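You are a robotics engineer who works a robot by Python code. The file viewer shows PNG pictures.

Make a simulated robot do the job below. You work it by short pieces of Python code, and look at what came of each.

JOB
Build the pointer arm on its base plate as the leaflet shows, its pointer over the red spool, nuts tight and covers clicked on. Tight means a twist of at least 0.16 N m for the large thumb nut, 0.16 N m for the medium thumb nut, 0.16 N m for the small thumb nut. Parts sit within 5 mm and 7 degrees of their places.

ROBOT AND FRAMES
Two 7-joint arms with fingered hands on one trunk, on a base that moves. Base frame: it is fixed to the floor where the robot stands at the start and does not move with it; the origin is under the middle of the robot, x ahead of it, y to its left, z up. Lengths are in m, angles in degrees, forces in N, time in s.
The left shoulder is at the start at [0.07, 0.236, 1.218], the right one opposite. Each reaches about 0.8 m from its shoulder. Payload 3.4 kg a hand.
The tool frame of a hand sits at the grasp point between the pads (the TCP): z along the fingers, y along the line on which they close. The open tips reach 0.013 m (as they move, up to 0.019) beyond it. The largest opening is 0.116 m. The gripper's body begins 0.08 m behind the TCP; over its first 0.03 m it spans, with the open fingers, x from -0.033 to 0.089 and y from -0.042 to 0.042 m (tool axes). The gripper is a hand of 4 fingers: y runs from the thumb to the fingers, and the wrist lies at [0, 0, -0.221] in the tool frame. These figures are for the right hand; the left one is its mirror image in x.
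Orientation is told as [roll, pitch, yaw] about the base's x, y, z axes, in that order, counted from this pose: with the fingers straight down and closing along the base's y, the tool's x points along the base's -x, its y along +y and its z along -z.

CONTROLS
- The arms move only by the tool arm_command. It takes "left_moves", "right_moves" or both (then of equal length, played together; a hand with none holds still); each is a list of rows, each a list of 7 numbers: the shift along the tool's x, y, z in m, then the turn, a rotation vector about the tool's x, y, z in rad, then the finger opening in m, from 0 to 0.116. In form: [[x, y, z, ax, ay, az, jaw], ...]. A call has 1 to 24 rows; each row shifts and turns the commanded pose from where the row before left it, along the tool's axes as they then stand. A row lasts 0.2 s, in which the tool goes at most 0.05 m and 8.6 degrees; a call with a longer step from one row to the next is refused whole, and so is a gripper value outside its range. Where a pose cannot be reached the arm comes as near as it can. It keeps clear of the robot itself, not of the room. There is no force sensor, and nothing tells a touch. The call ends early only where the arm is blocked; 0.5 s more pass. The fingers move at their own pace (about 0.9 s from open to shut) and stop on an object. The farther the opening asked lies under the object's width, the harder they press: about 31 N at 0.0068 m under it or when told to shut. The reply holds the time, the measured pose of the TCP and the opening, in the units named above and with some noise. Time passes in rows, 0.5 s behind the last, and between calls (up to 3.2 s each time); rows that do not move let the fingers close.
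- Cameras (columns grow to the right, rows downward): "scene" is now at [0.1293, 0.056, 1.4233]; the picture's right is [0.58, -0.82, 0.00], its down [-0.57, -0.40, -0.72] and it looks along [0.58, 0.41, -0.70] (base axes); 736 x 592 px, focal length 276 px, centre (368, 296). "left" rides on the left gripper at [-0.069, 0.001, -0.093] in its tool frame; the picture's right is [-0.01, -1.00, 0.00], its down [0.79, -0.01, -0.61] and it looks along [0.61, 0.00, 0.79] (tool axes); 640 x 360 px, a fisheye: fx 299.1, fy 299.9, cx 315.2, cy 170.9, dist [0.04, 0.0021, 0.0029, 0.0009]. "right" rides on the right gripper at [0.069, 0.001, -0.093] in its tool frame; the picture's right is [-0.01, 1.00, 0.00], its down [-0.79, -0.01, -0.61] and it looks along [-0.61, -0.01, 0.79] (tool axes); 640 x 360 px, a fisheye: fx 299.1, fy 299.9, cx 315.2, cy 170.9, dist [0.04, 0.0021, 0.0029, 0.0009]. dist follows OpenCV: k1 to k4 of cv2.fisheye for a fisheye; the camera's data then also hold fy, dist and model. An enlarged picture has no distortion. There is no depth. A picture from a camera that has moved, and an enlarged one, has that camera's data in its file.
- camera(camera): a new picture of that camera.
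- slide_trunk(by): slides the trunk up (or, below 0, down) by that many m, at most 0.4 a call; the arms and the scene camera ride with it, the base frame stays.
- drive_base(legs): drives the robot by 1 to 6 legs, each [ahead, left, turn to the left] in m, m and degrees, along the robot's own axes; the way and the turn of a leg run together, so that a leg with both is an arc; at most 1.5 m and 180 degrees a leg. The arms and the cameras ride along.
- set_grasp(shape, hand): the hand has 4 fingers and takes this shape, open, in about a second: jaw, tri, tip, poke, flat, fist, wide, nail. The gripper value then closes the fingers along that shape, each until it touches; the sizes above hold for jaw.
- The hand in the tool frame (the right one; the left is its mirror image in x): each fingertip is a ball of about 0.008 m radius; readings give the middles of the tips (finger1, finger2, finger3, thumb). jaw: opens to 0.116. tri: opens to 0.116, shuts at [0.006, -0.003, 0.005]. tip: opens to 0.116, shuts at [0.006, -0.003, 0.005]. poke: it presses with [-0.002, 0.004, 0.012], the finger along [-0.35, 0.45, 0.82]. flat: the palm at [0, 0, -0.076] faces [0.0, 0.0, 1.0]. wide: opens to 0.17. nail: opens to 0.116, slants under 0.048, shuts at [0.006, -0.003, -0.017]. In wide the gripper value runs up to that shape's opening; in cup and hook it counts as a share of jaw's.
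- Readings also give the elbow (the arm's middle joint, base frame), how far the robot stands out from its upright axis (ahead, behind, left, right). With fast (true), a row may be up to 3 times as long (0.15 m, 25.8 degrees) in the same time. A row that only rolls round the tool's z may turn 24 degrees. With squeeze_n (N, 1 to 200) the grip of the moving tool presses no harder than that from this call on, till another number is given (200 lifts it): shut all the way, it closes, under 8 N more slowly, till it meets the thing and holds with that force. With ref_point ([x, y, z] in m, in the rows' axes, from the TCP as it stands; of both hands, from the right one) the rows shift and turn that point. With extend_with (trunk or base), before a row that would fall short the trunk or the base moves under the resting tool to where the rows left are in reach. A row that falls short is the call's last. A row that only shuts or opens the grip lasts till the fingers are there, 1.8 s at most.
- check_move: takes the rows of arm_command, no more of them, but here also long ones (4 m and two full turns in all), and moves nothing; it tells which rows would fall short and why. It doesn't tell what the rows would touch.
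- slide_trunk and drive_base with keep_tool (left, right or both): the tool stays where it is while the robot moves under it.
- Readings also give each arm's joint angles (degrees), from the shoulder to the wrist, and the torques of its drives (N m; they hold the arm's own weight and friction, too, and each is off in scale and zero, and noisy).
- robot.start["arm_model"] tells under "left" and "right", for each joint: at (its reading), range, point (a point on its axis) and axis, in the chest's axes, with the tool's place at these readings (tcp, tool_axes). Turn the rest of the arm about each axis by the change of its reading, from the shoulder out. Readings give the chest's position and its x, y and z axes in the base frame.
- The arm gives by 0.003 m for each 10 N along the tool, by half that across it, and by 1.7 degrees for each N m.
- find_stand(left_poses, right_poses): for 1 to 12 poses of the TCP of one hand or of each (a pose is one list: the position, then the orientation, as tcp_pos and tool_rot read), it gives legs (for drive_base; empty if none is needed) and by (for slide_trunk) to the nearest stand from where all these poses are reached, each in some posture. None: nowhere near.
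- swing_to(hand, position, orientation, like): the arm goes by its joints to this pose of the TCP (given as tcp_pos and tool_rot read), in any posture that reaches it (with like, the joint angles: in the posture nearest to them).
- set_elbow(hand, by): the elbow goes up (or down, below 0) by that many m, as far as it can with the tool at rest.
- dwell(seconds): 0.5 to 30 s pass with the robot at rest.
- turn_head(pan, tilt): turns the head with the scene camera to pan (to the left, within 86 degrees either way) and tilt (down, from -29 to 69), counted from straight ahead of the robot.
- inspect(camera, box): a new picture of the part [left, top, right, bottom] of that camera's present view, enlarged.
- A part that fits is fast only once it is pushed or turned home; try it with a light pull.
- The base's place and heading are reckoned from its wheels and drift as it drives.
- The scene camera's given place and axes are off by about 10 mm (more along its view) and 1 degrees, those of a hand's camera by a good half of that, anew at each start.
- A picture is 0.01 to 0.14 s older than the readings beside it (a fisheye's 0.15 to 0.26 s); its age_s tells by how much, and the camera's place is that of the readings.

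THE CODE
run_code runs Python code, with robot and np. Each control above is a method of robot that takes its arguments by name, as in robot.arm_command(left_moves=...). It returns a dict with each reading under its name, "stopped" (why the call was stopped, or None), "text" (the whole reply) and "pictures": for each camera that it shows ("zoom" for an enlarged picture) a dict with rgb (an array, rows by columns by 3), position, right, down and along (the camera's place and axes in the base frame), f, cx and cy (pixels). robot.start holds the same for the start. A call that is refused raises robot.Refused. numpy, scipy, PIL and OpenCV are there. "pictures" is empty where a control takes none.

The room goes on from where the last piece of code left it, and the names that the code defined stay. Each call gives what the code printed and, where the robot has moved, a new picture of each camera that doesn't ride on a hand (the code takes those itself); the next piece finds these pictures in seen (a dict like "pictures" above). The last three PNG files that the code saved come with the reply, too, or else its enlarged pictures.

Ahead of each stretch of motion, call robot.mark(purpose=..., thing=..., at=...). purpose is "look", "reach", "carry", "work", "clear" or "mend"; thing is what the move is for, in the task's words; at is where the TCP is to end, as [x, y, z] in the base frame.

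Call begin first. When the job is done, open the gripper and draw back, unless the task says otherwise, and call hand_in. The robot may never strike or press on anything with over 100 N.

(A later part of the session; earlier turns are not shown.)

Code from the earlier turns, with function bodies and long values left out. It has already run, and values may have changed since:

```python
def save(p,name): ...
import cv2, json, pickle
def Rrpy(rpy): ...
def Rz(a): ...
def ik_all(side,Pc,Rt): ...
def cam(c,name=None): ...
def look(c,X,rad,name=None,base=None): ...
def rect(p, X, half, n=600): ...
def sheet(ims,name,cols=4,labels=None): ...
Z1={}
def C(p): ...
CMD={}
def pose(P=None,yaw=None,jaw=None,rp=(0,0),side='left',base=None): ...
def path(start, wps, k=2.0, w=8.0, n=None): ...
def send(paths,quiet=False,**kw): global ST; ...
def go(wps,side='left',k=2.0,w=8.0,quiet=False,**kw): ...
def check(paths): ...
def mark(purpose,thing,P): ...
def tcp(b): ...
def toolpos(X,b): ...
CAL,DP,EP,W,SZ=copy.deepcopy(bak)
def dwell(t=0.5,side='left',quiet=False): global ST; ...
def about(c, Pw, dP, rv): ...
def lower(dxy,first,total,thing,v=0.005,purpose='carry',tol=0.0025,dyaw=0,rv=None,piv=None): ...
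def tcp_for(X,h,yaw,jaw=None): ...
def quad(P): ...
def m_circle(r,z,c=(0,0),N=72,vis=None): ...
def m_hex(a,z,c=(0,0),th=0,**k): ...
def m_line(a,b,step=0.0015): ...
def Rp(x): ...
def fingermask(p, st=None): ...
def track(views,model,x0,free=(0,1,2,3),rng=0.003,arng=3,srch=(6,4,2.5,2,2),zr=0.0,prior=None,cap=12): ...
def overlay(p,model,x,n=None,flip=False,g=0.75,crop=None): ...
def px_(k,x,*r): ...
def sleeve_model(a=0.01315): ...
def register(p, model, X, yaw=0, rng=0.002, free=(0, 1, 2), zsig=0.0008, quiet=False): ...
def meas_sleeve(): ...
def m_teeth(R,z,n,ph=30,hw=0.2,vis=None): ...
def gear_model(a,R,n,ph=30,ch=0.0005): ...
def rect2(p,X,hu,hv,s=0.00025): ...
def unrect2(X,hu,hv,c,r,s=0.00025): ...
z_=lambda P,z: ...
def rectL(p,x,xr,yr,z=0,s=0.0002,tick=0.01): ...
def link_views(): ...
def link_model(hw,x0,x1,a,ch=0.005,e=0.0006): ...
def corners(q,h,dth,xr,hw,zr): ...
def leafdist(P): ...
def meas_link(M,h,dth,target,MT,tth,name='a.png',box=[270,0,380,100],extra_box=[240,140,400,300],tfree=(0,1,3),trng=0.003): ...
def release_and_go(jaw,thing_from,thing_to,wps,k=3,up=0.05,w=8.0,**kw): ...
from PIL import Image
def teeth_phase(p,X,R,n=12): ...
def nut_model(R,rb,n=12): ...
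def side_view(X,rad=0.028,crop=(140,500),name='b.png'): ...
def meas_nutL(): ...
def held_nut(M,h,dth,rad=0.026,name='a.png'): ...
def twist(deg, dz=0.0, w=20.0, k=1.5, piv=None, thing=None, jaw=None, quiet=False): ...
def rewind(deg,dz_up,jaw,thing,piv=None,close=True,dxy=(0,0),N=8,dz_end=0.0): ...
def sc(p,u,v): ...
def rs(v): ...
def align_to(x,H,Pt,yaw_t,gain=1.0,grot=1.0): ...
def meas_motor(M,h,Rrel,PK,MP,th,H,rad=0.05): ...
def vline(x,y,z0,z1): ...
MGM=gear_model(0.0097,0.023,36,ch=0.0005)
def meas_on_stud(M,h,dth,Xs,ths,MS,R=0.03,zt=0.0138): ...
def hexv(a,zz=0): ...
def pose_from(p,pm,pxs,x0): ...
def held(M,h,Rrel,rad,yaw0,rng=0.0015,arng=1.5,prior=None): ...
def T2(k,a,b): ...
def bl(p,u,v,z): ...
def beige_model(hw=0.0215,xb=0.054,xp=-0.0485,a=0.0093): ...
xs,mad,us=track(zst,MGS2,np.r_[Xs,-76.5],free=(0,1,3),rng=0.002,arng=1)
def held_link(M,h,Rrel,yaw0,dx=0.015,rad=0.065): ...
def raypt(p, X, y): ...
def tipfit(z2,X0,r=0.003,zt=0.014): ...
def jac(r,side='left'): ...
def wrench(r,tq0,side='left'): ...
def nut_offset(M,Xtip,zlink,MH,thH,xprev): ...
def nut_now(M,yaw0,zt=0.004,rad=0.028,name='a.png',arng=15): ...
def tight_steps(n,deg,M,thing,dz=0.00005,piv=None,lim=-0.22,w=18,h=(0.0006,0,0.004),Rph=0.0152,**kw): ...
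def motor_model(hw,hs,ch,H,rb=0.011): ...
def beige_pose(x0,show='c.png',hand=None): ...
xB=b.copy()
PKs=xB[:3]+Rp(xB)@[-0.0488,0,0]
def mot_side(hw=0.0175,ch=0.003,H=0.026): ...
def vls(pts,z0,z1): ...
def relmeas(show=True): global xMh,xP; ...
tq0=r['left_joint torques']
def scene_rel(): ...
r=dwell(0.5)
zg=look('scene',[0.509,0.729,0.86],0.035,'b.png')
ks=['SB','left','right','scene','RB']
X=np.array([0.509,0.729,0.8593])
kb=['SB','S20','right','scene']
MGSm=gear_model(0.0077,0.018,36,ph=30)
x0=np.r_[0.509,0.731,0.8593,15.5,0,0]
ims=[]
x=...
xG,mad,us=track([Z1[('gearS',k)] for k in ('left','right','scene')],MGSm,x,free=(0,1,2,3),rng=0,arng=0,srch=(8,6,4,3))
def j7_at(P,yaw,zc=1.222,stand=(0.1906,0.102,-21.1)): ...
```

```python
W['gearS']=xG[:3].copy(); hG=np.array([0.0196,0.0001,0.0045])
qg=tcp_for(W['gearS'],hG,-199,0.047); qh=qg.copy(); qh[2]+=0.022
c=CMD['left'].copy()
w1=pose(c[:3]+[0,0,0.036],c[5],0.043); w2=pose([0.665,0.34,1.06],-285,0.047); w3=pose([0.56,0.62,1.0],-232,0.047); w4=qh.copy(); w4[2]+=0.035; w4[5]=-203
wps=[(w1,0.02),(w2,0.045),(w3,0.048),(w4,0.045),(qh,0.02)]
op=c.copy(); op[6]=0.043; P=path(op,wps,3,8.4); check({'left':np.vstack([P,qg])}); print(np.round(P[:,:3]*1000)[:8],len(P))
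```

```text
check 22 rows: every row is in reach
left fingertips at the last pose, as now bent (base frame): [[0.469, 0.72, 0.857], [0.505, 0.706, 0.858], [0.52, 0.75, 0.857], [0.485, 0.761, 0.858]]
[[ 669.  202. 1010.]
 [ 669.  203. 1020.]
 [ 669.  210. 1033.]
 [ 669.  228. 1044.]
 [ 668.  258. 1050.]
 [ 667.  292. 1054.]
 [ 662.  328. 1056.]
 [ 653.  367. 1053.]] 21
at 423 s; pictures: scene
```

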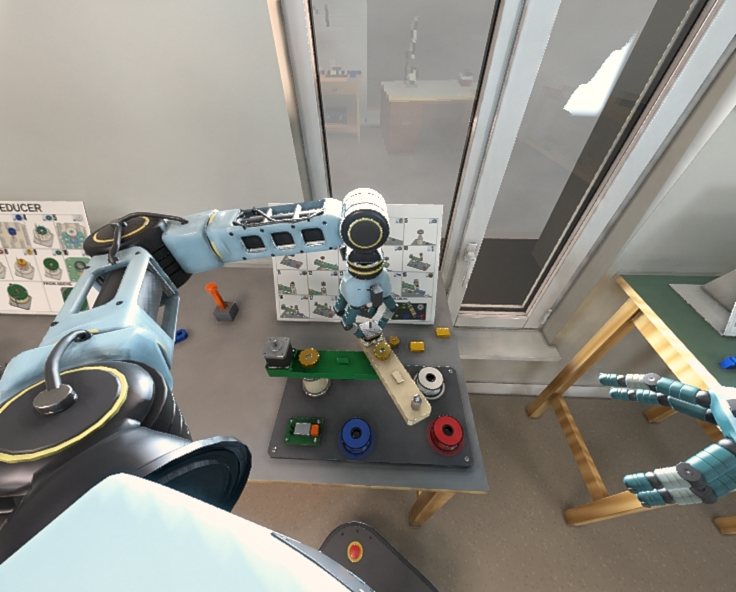

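```python
r=release_and_go(0.043,'small motor','small gear',wps,k=3,w=8.4)
r=dwell(0.5); tq0=r['left_joint torques']
p=cam('left','a.png'); m=tcp(p); print('off',np.round((CMD['left']-m)[:3]*1000,1))
z=look('left',W['gearS'],0.03)
x,mad,us=track(z,MGSm,xG,free=(0,1,2,3),rng=0.004,arng=1,zr=0.002,prior=[0.004,0.004,0.003,2,1,1]); px_('gear',x,mad,us); print('in tool',toolpos(x[:3],z)*1000,x[3]-m[5]); xg=x
Image.fromarray(overlay(z,MGSm,x)).save('b.png'); print(r['left_fingertips'])
s=side_view(np.r_[0.60,0.14,0.995],0.09,(0,640),'c.png')
```

```text
t 430.3 left at [490.8 737.5 883.5] [   0.4   -0.1 -199.4] err [ 1.   0.1 -2.4] [ 0.4  -0.1  -0.44] open 46.7 q [  88  132 -110   80   95  -69 -142] tq [-4.08, 1.36, 5.24, -0.4, -0.1, 0.01, -0.01] chest z 1.2182
dwell t 430.8 err [ 0.6 -0.2 -2.5] [ 0.4  -0.1  -0.34] open 46.7 tq [-3.33, 0.71, 5.19, -0.71, -0.02, -0.06, -0.08] chest [0.1918, 0.1022, 1.2182]
off [-0.3  0.5  2.3]
gear [508.46 731.47 859.25] yaw 16.08 tilt [0. 0.] 0.2 0.98
in tool [19.2135 -1.159  24.282 ] 215.35262869859488
[[-0.0188, 0.0306, 0.0045], [0.0188, 0.0316, 0.0048], [0.0187, -0.0308, 0.0041], [-0.0182, -0.0311, 0.0042]]
at 431 s; pictures: scene, a.png, b.png, c.png
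```

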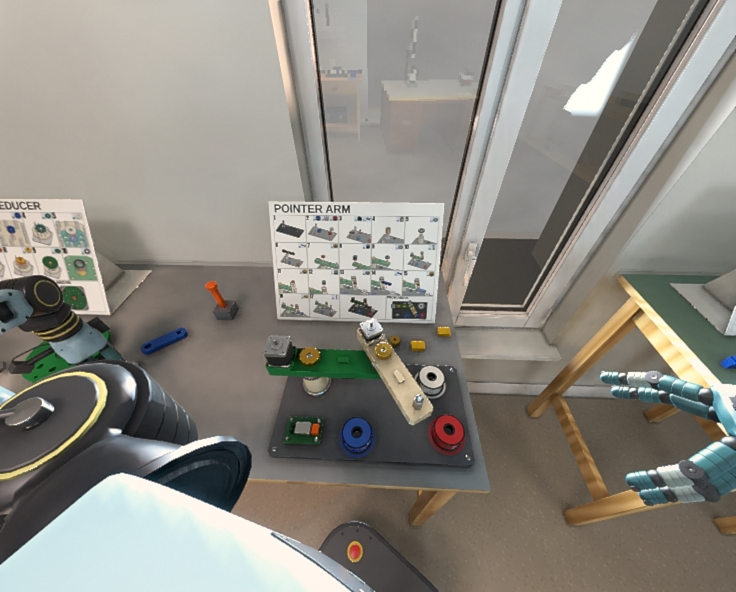

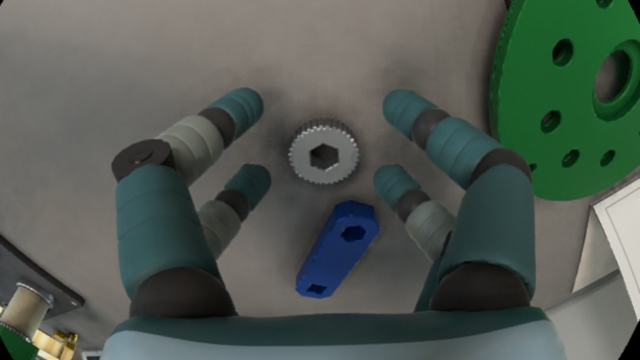

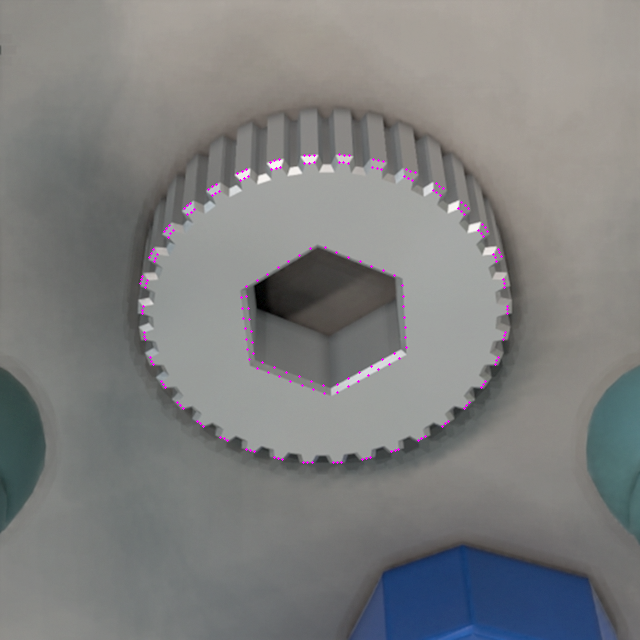

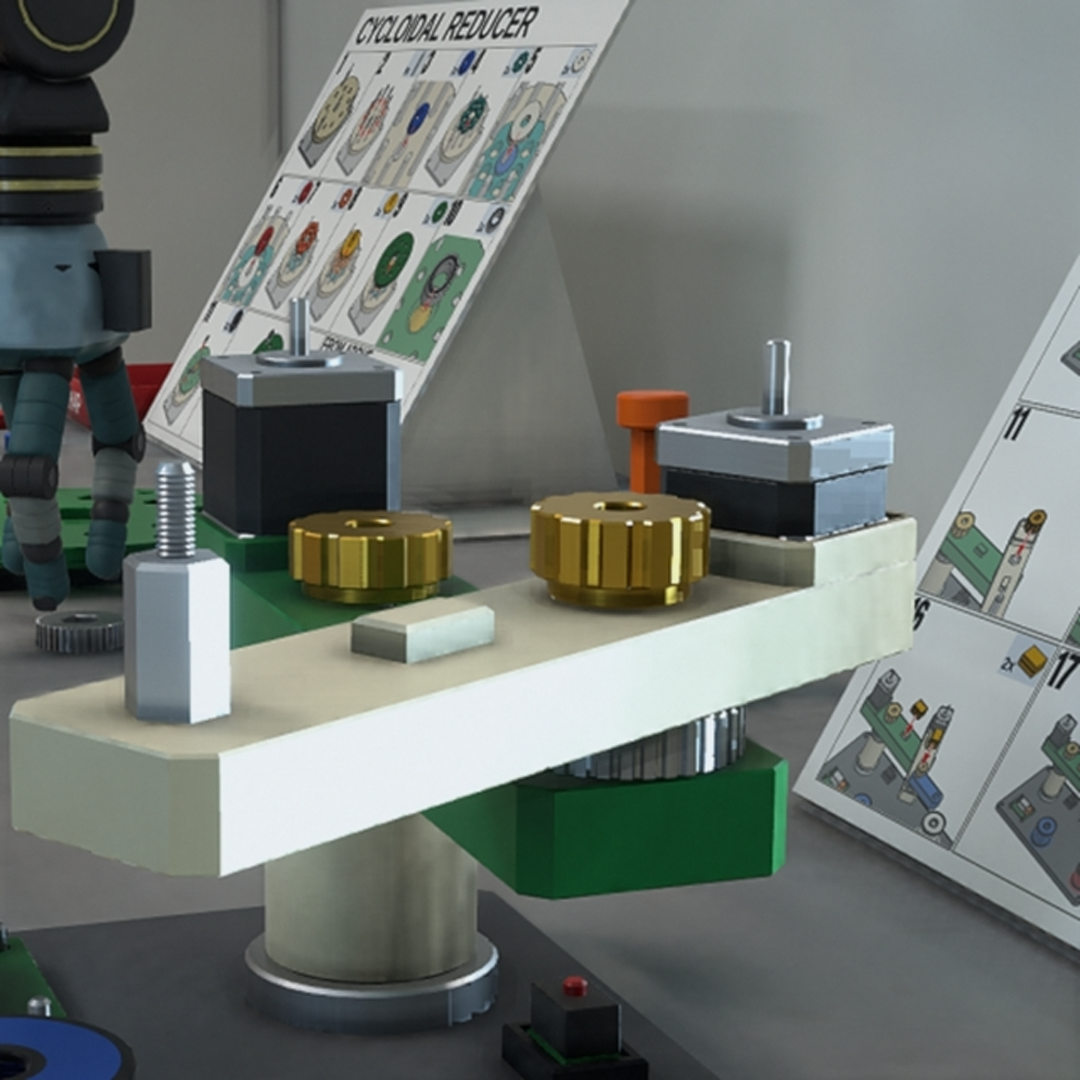

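```python
h=toolpos(xg[:3],z); d=Rrpy(m[3:6])@(h-np.array([0.0195,0.0001,0.0041])); q=CMD['left'].copy(); q[:3]+=d; q1=q.copy(); q1[2]+=0.008
mark('reach','small gear',q)
r=go([(q1,0.008),(q,0.005)],k=1.5); r=dwell(0.5); print(wrench(r,tq0),r['left_fingertips'])
z=look('left',W['gearS'],0.03); x,mad,us=track(z,MGSm,xg,free=(0,1,2,3),rng=0.003,arng=1,zr=0.002,prior=[0.004,0.004,0.003,2,1,1]); px_('gear',x,mad,us); print('in tool',toolpos(x[:3],z)*1000)
Image.fromarray(overlay(z,MGSm,x)).save('b.png')
s=side_view(W['gearS'],0.04,(120,520),'c.png')
```

```text
t 432.1 left at [491.5 737.5 865. ] [   0.4   -0.1 -199.4] err [ 1.6 -1.1 -0.7] [ 0.4  -0.1  -0.44] open 46.7 q [  90  131 -114   78   95  -67 -142] tq [-3.03, -0.01, 4.91, -1.01, -0.09, 0.03, -0.06] chest z 1.2182
dwell t 432.6 err [ 1.8 -1.1 -0.8] [ 0.4  -0.1  -0.44] open 46.7 tq [-3.7, 0.65, 5.19, -0.53, -0.05, -0.05, -0.1] chest [0.1918, 0.1022, 1.2182]
[-0.04  0.05  0.08 -0.02 -0.01  0.02] [[-0.0188, 0.0306, 0.0045], [0.0188, 0.0316, 0.0048], [0.0187, -0.0308, 0.0041], [-0.0182, -0.0311, 0.0042]]
gear [508.61 729.31 859.58] yaw 16.01 tilt [0. 0.] 0.17 0.97
in tool [18.5713  0.824   4.5748]
at 433 s; pictures: scene, b.png, c.png
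```

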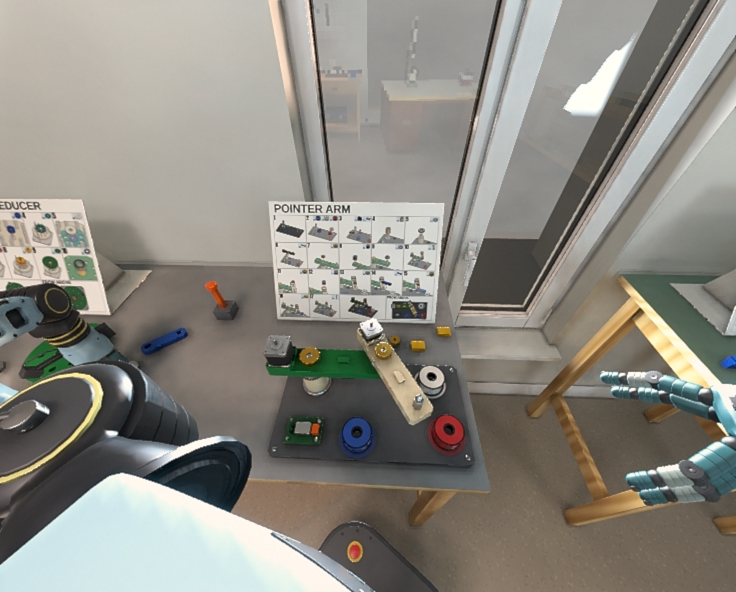

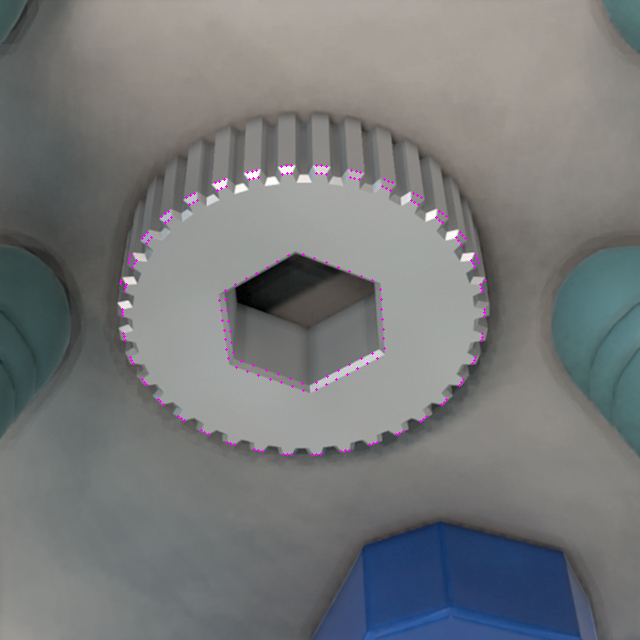

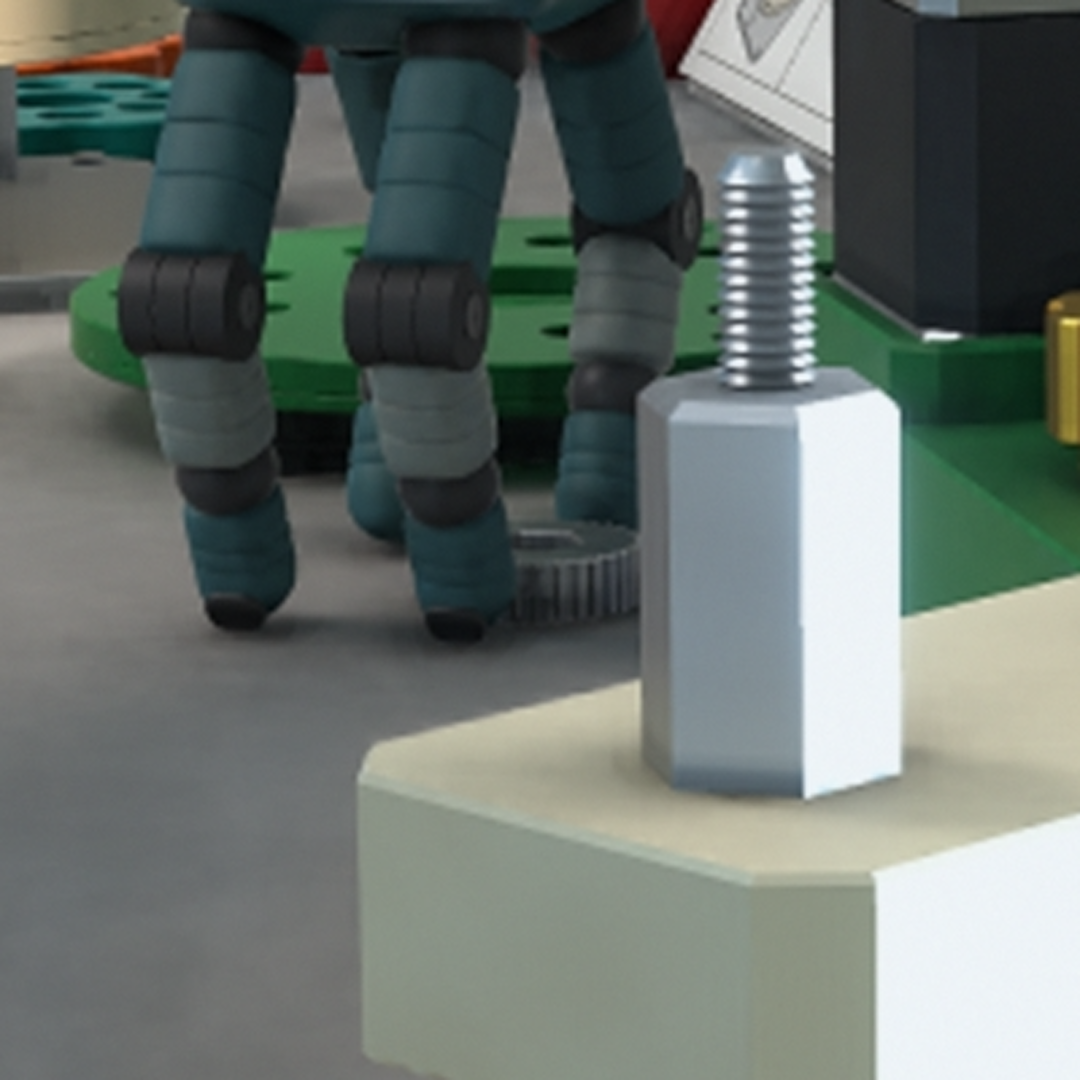

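```python
q=CMD['left'].copy(); q[:3]+=Rrpy(q[3:6])@np.array([-0.0006,0.0003,0.0012]); q1=q.copy(); q1[6]=0.041; q2=q.copy(); q2[6]=0.0305
r=send({'left':np.array([q1,q1,q2])},squeeze_n=12); print(wrench(r,tq0),r['left_fingertips'])
m=tcp(cam('left')); RrelG=Rrpy(m[3:6]).T@Rp(np.r_[0,0,0,16,0,0])
x,z=held(MGSm,np.array([0.0193,0,0.0038]),RrelG,0.03,16,prior=[0.003,0.003,0.002,2,2,2]); hG=toolpos(x[:3],z); Image.fromarray(overlay(z,MGSm,x)).save('b.png')
# beige stud
MSb=[m_hex(0.007,0.0228,th=30,vis='out'),m_hex(0.007,0,th=30,vis='out'),m_hex(0.006,0.024,th=30)]
def stud_model(a=0.007,Hh=0.0238,Ht=0.0372):
    v=hexv(a); R30=Rz(np.radians(30)); v=v@R30.T
    return [m_hex(a,Hh-0.001,th=30,vis='out'),m_hex(a,0,th=30,vis='out'),m_hex(a-0.001,Hh,th=30,vis='out')],v
a,b=beige_pose(xB)
```

```text
t 434.1 left at [491.5 737.  864.9] [   0.3    0.  -199.4] err [ 2.3 -1.5  0.4] [ 0.3   0.   -0.44] open 29.6 q [  90  131 -114   78   95  -67 -142] tq [-3.63, 0.71, 5.04, -0.39, -0.04, -0.09, -0.1] chest z 1.2183
[ 0.03  0.29  0.46 -0.03 -0.02  0.03] [[-0.0191, 0.0218, 0.0047], [0.0192, 0.0244, 0.0059], [0.019, -0.0249, 0.005], [-0.0179, -0.0232, 0.0054]]
held [508.81 730.76 859.73] yaw 17.77 tilt [-0.04 -0.01] 0.17 0.9
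in tool [18.6263 -0.1662  4.1793] 217.08595144088906
scene [616.99 154.82 983.06] yaw -136.95 tilt [0. 0.] 0.34 0.75
side [621.96 154.82 982.28] yaw -136.95 tilt [0. 0.] 0.84 0.65
at 434 s; pictures: scene, b.png, c.png
```

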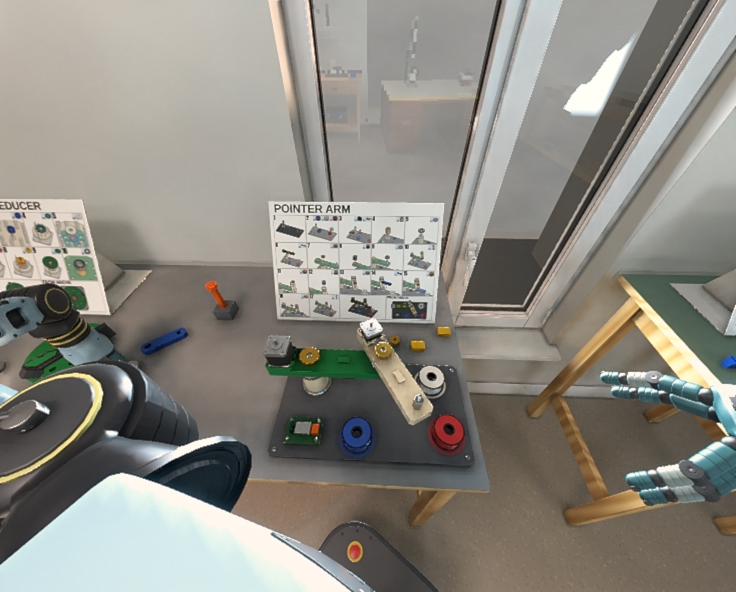

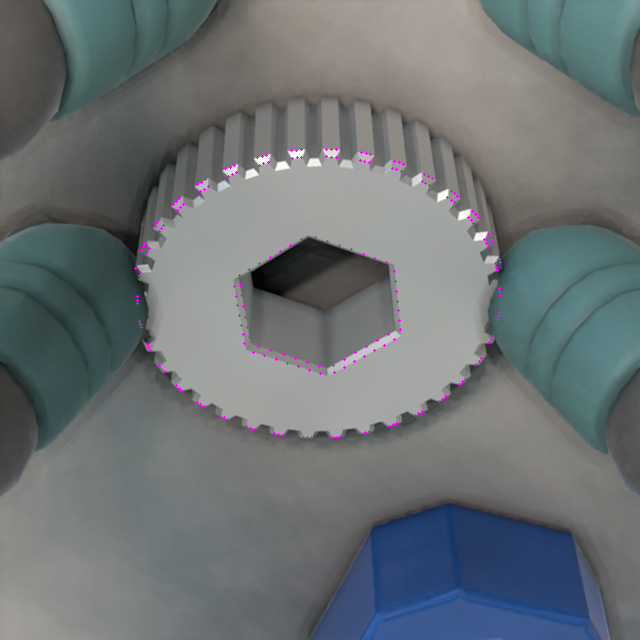

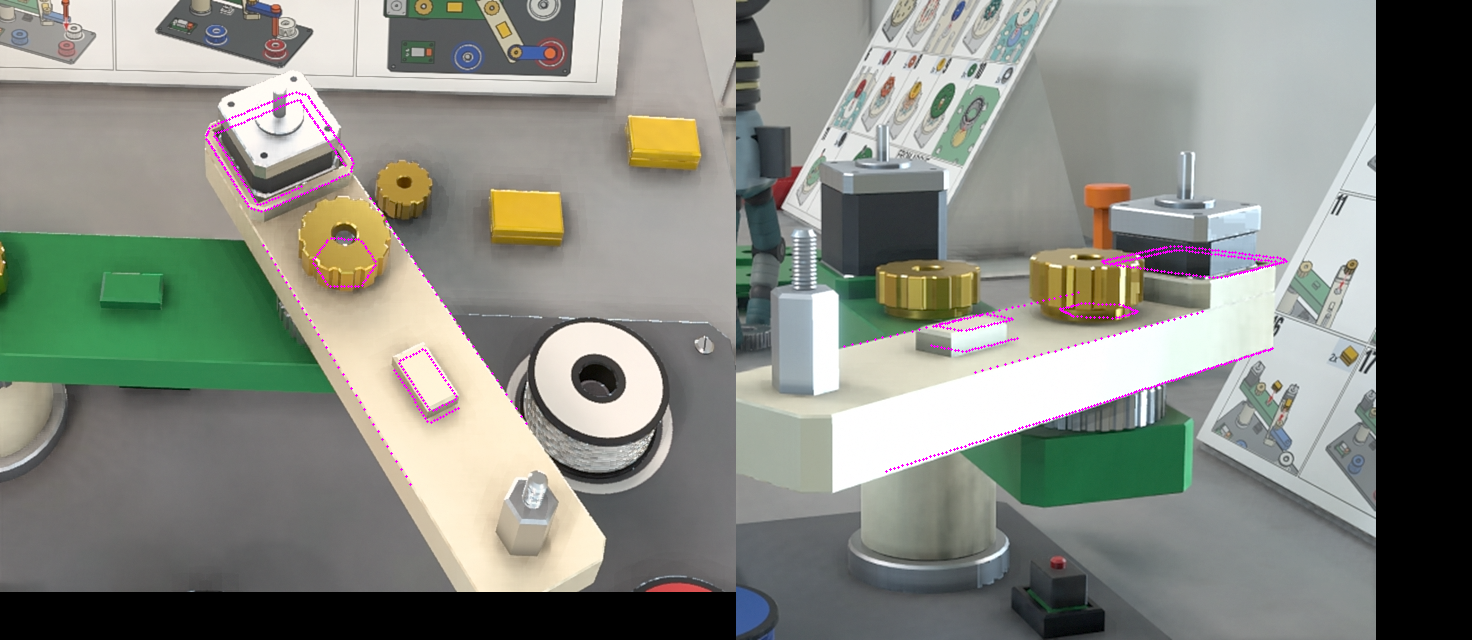

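```python
def stud_M(p,x,a=0.007,Hh=0.0238,Ht=0.0372,z0=0.0,rt=0.003):
    q=C(p); R=Rp(x); v=R.T@(q['position']-x[:3]); v2=v[:2]/np.linalg.norm(v[:2]); t=np.radians(60*np.arange(6)); Vx=np.c_[np.cos(t),np.sin(t)]*a/np.cos(np.pi/6)
    M=[m_hex(a,Hh-0.001,th=30,vis='out'),m_hex(a-0.001,Hh,th=30,vis='in'),m_circle(rt-0.0009,Ht,N=20,vis='in')]
    if z0==0: M.append(m_hex(a,0,th=30,vis='out'))
    for k in range(6):
        n1=np.array([np.cos(t[k]+np.pi/6),np.sin(t[k]+np.pi/6)]); n2=np.array([np.cos(t[k]-np.pi/6),np.sin(t[k]-np.pi/6)])
        if max(n1@v2,n2@v2)>0.05: M.append(m_line([*Vx[k],z0+0.001],[*Vx[k],Hh-0.0015],0.001))
    return M
S0=np.r_[0.6185+0.11*np.cos(np.radians(-137.2)),0.1555+0.11*np.sin(np.radians(-137.2)),0.9825,-137.2,0,0]; print(S0)
zs=look('scene',S0[:3]+[0,0,0.018],0.03); sv=look('right',S0[:3]+[0,0,0.018],0.03)
M1=stud_M(zs,S0); M2=stud_M(sv,S0)
b,mad,us=track(sv,M2,S0,free=(0,2,3),rng=0.003,arng=0,srch=(14,10,6,4,2.5,2)); px_('side',b,mad,us)
a,mad,us=track(zs,M1,np.r_[S0[:2],b[2:]],free=(0,1,3),rng=0.003,arng=0); px_('scene',a,mad,us)
sheet([overlay(zs,M1,a),overlay(sv,M2,b,flip=True)],'a.png',cols=2)
```

```text
[   0.5378    0.0808    0.9825 -137.2       0.        0.    ]
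side [538.42  78.5  982.18] yaw -137.22 tilt [0. 0.] 0.39 0.73
scene [537.91  80.51 982.18] yaw -136.95 tilt [0. 0.] 0.61 0.83
at 434 s; pictures: a.png
```

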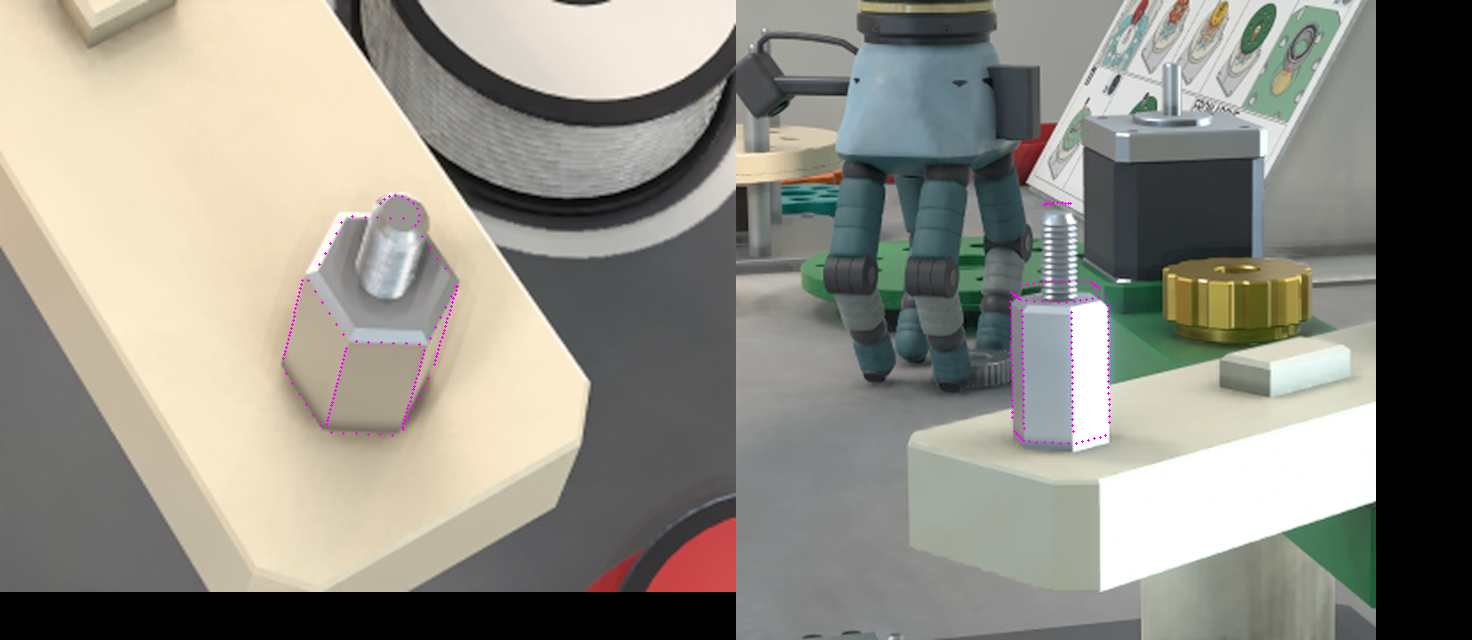

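```python
SB_=np.r_[0.5382,0.0805,0.9811,-137.0,0,0]; W['bstud']=SB_[:3].copy()
RrelG=Rrpy(m[3:6]).T@Rp(np.r_[0,0,0,17.77-60,0,0])
qh=tcp_for(SB_[:3]+[0,0,0.037+0.005+0.010],hG,13.0-217.09-60)
c=CMD['left'].copy()
w1=pose(c[:3]+[0,0,0.018],c[5]); w2=pose([0.545,0.63,0.97],-205); w3=pose([0.63,0.40,1.065],-228); w4=pose([0.62,0.24,1.075],-245); w5=qh.copy(); w5[:3]+=[0.003,0.005,0.022]
wps=[(w1,0.007),(w2,0.035),(w3,0.045),(w4,0.045),(w5,0.04),(qh,0.015)]
P=path(c,wps,3,8); check({'left':P}); print(np.round(P[:,:3]*1000))
```

```text
check 25 rows: every row is in reach
left fingertips at the last pose, as now bent (base frame): [[0.509, 0.114, 1.034], [0.509, 0.076, 1.035], [0.559, 0.08, 1.035], [0.554, 0.117, 1.034]]
[[ 489.  738.  866.]
 [ 489.  738.  869.]
 [ 490.  738.  875.]
 [ 494.  730.  886.]
 [ 502.  714.  902.]
 [ 514.  691.  921.]
 [ 527.  666.  941.]
 [ 540.  638.  960.]
 [ 553.  606.  978.]
 [ 568.  569.  995.]
 [ 582.  530. 1011.]
 [ 596.  491. 1027.]
 [ 611.  452. 1043.]
 [ 621.  412. 1056.]
 [ 626.  370. 1065.]
 [ 625.  326. 1070.]
 [ 622.  283. 1072.]
 [ 613.  242. 1072.]
 [ 598.  205. 1071.]
 [ 579.  171. 1067.]
 [ 560.  138. 1063.]
 [ 546.  115. 1055.]
 [ 538.  102. 1047.]
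 [ 536.  100. 1040.]
 [ 536.   99. 1037.]]
at 434 s; pictures: scene
```

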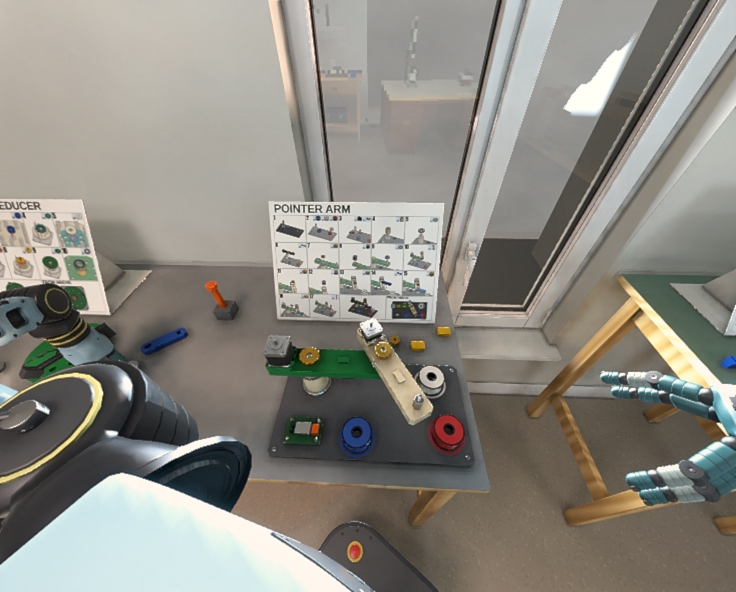

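```python
P=path(c,wps,3,8,n=24); mark('carry','small gear',qh); r=send({'left':P}); r=dwell(0.5); tq0=r['left_joint torques']; print(r['left_fingertips'])
p=cam('left'); m=tcp(p); print('off',np.round((CMD['left']-m)[:3]*1000,1))
xg,z=held(MGSm,hG,RrelG,0.04,13-60*0,prior=[0.003,0.003,0.002,2,3,3]); Image.fromarray(overlay(z,MGSm,xg)).save('b.png')
s=side_view(SB_[:3]+[0,0,0.03],0.04,(0,640),'c.png')
zs=look('scene',SB_[:3]+[0,0,0.03],0.04,'a.png')
```

```text
t 440.1 left at [ 537.5   99.7 1040.5] [   0.2    0.3 -264.2] err [1.4 0.7 3.2] [ 0.2   0.3  -0.15] open 30.0 q [  82   47  -74  135   94 -101  -66] tq [8.98, 1.01, 4.76, -0.02, -0.1, -0.03, -0.07] chest z 1.2208
dwell t 440.6 err [1.5 0.9 3.1] [ 0.2   0.3  -0.15] open 30.1 tq [9.54, 0.48, 4.77, -0.34, -0.06, -0.08, -0.07] chest [0.1929, 0.0992, 1.2208]
[[-0.0191, 0.0239, 0.0041], [0.0195, 0.0225, 0.0048], [0.0192, -0.0238, 0.0051], [-0.0179, -0.0232, 0.0054]]
off [ 0.6  0.3 -1.5]
held [ 537.85   79.75 1034.46] yaw -105.36 tilt [-0.28  0.84] 0.28 0.84
in tool [19.1142 -0.3643  4.4089] 158.8043501965721
at 441 s; pictures: scene, b.png, c.png, a.png
```

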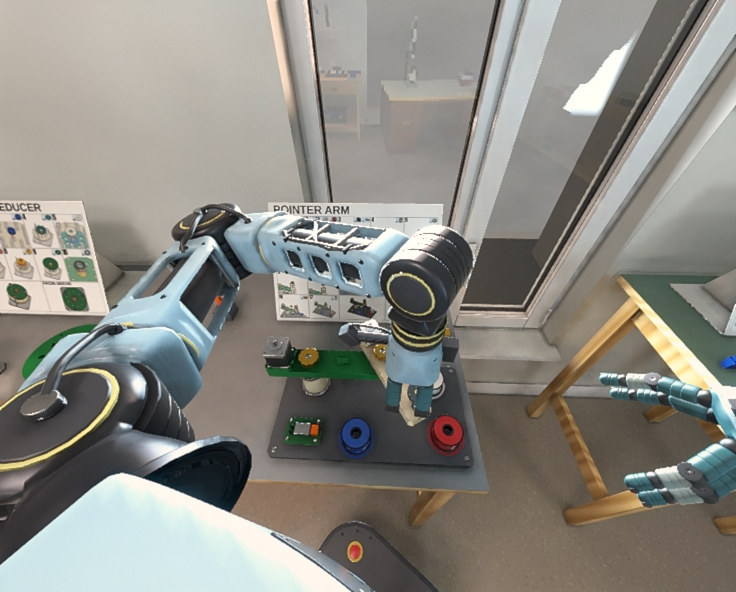

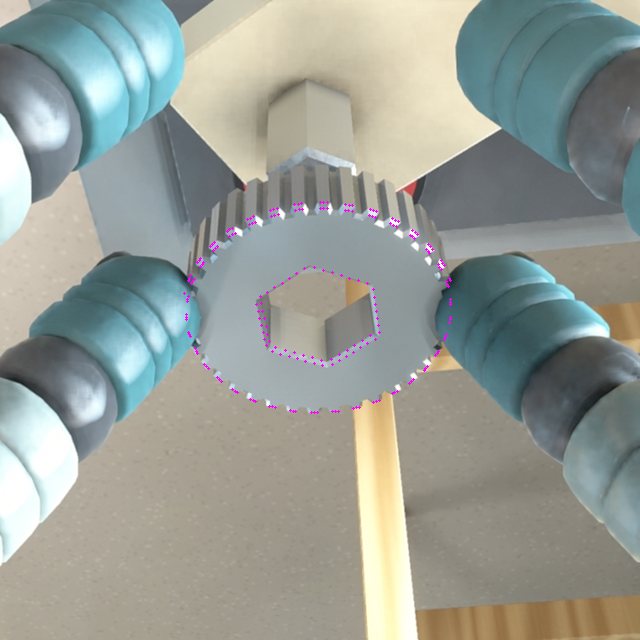

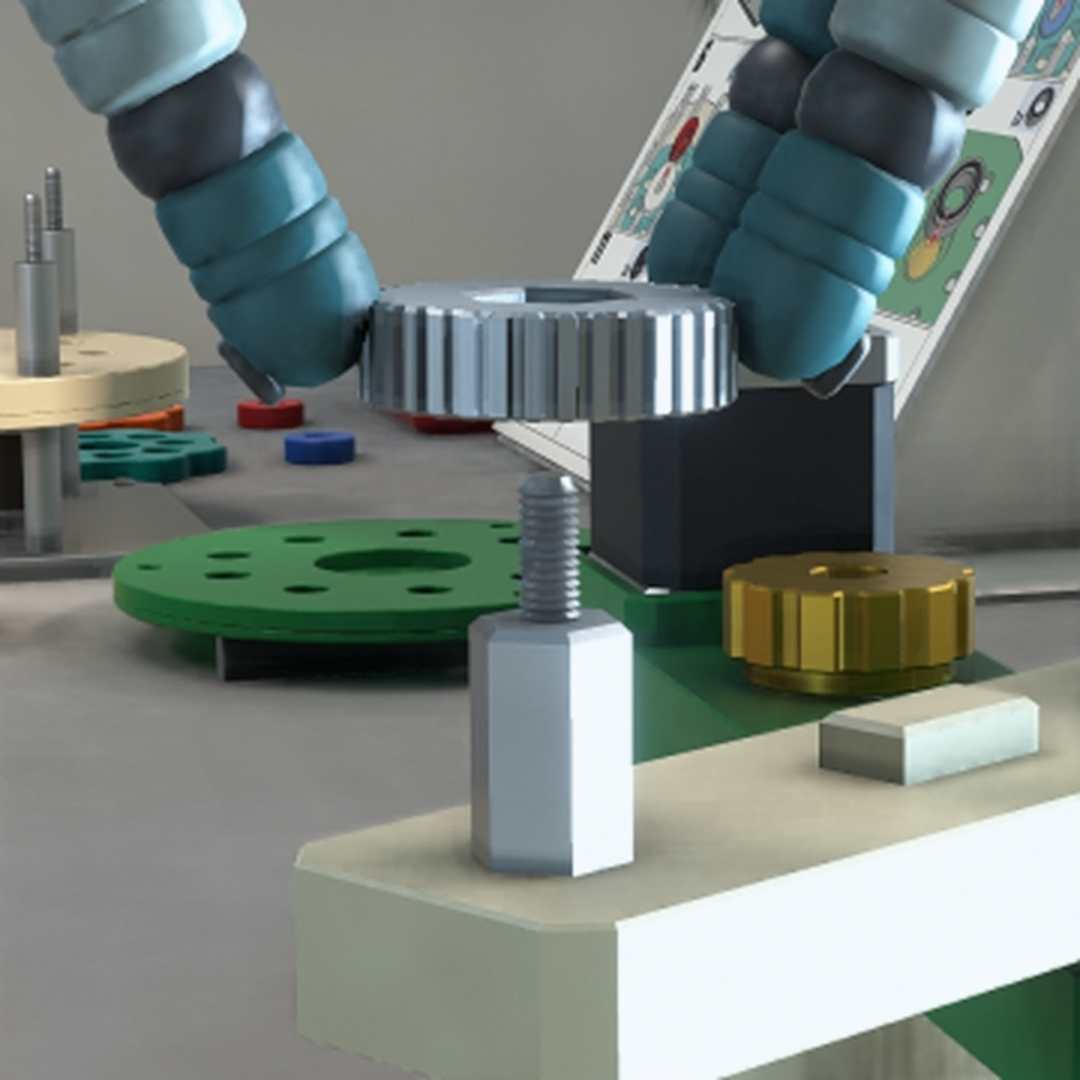

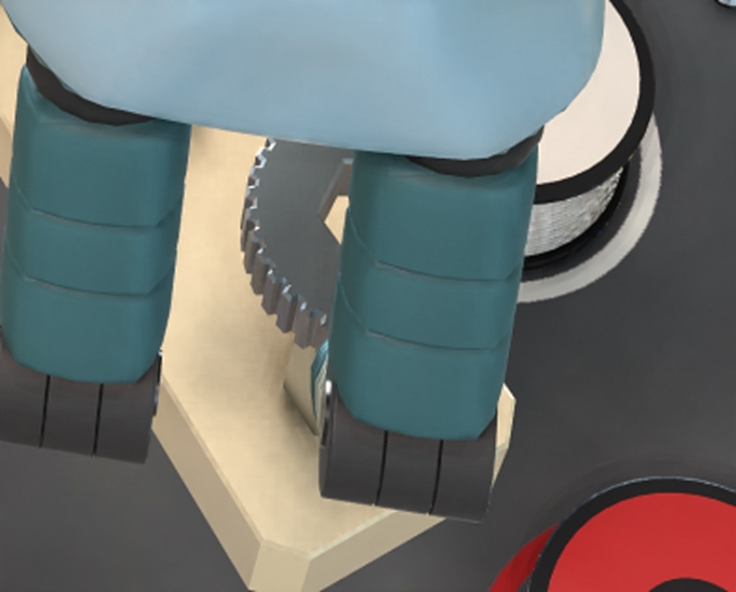

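```python
MGside=[m_circle(0.0178,-0.0005,vis='out'),m_circle(0.0178,-0.0096,vis='out'),m_hex(0.0077,0,vis='in')]
def gear_rel(xs0,yaw0=13):
    global xg,xs
    xg,z=held(MGSm,hG,RrelG,0.04,yaw0,prior=[0.003,0.003,0.002,2,3,3])
    s=look('right',SB_[:3]+[0,0,0.025],0.035); v=xg[:3]-C(s)['position']; v[2]=0; v/=np.linalg.norm(v); l=np.array([v[1],-v[0],0])
    lm=Rp(xg).T@l; Mg=MGside+[m_line(lm*sg*0.0179+[0,0,-0.0095],lm*sg*0.0179+[0,0,-0.006],0.0005) for sg in (-1,1)]
    a,mad,us=track(s,Mg,xg,free=(0,2),rng=0,arng=0,srch=(16,10,6,4,2.5,2)); px_('gear side',a,mad,us)
    zb=xg[2]-0.0105-xs0[2]; M2=stud_M(s,xs0)
    if zb<0.04: M2=M2[:2]+M2[3:]
    b,mad,us=track(s,M2,xs0,free=(0,2),rng=0,arng=0,srch=(16,10,6,4,2.5,2)); px_('stud side',b,mad,us)
    dz=a[2]-b[2]; bt=lambda x:x[:3]+Rp(x)@[0,0,-0.010]
    print('side: stud right of gear %.2f'%((b[:3]-bt(a))@l*1000),'gear bottom over hex top %.1f'%((dz-0.034)*1000))
    x1=xs0.copy(); x1[2]=xg[2]-dz; Mh=stud_M(z,x1); Mh=Mh[3:]+([Mh[0]] if zb>0.04 else [])
    xs,mad,us=track(z,Mh,x1,free=(0,1,3),rng=0.003,arng=0,prior=[0.003,0.003,0.001,0.7,1,1]); px_('stud hand',xs,mad,us)
    d=xs[:3]-bt(xg); print('hand: stud-gear',np.round(d*1000,2),'yaw',(xs[3]+30-xg[3]+30)%60-30)
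    sheet([overlay(dict(z,rgb=overlay(z,MGSm,xg,g=1)),Mh,xs,g=1),overlay(dict(s,rgb=overlay(s,Mg,a,g=1)),M2,b,flip=True)],'a.png',cols=2); return d,z
d,z=gear_rel(SB_)
```

```text
held [ 537.85   79.76 1034.47] yaw -105.36 tilt [-0.27  0.87] 0.27 0.84
in tool [19.1085 -0.3653  4.399 ] 158.8010474345381
gear side [ 537.71   79.76 1034.35] yaw -105.36 tilt [-0.27  0.87] 0.68 0.78
stud side [538.97  80.5  980.66] yaw -137.00 tilt [0. 0.] 0.32 0.83
side: stud right of gear 1.40 gear bottom over hex top 19.7
stud hand [537.51  79.24 980.78] yaw -136.67 tilt [0. 0.] 0.21 0.94
hand: stud-gear [ -0.19  -0.47 -43.7 ] yaw -1.3075451308300785
at 441 s; pictures: a.png
```

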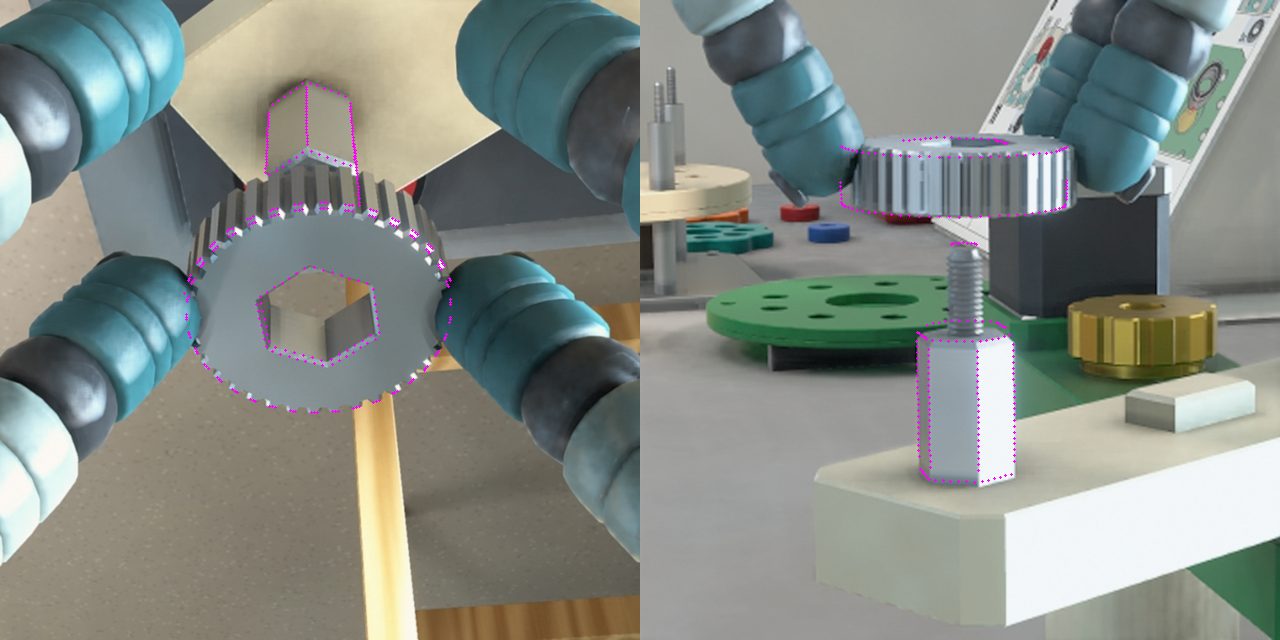

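```python
off=CMD['left'][:3]-m[:3]
q=about(CMD['left'],xg[:3]+off,np.array([0.0,-0.0007,-0.018]),[0,0,-1.4]); mark('carry','small gear',q)
r=go([(q,0.007)],k=1.5); r=dwell(0.5); tq0=r['left_joint torques']
SB_[2]=0.9802; SB_[0]=0.5388
d,z=gear_rel(SB_)
s=side_view(SB_[:3]+[0,0,0.025],0.03,(0,640),'c.png'); save(look('left',xg[:3],0.025),'b.png')
```

```text
t 441.8 left at [ 536.9   98.5 1020.8] [   0.3    0.2 -265.6] err [0.4 0.1 1.5] [ 0.3   0.2  -0.15] open 29.4 q [ 82  47 -77 135  91 -98 -68] tq [8.7, 0.16, 4.48, 0.32, -0.11, -0.04, -0.09] chest z 1.2219
dwell t 442.4 err [ 0.4 -1.6  2. ] [ 0.3   0.2  -0.15] open 29.4 tq [8.53, 1.15, 4.86, 0.13, -0.03, -0.08, -0.07] chest [0.1921, 0.1001, 1.2219]
held [ 539.74   78.62 1017.26] yaw -106.67 tilt [ 0.11 -0.81] 0.26 0.84
in tool [19.0461  0.1528  4.7617] 158.93091799332205
gear side [ 538.76   78.62 1016.83] yaw -106.67 tilt [ 0.11 -0.81] 0.57 0.56
stud side [539.    80.5  980.12] yaw -137.00 tilt [0. 0.] 0.33 0.91
side: stud right of gear 0.07 gear bottom over hex top 2.7
stud hand [539.89  81.04 980.55] yaw -137.09 tilt [0. 0.] 0.26 0.8
hand: stud-gear [  0.01   2.4  -26.71] yaw -0.4172167818944814
at 442 s; pictures: scene, a.png, c.png, b.png
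```

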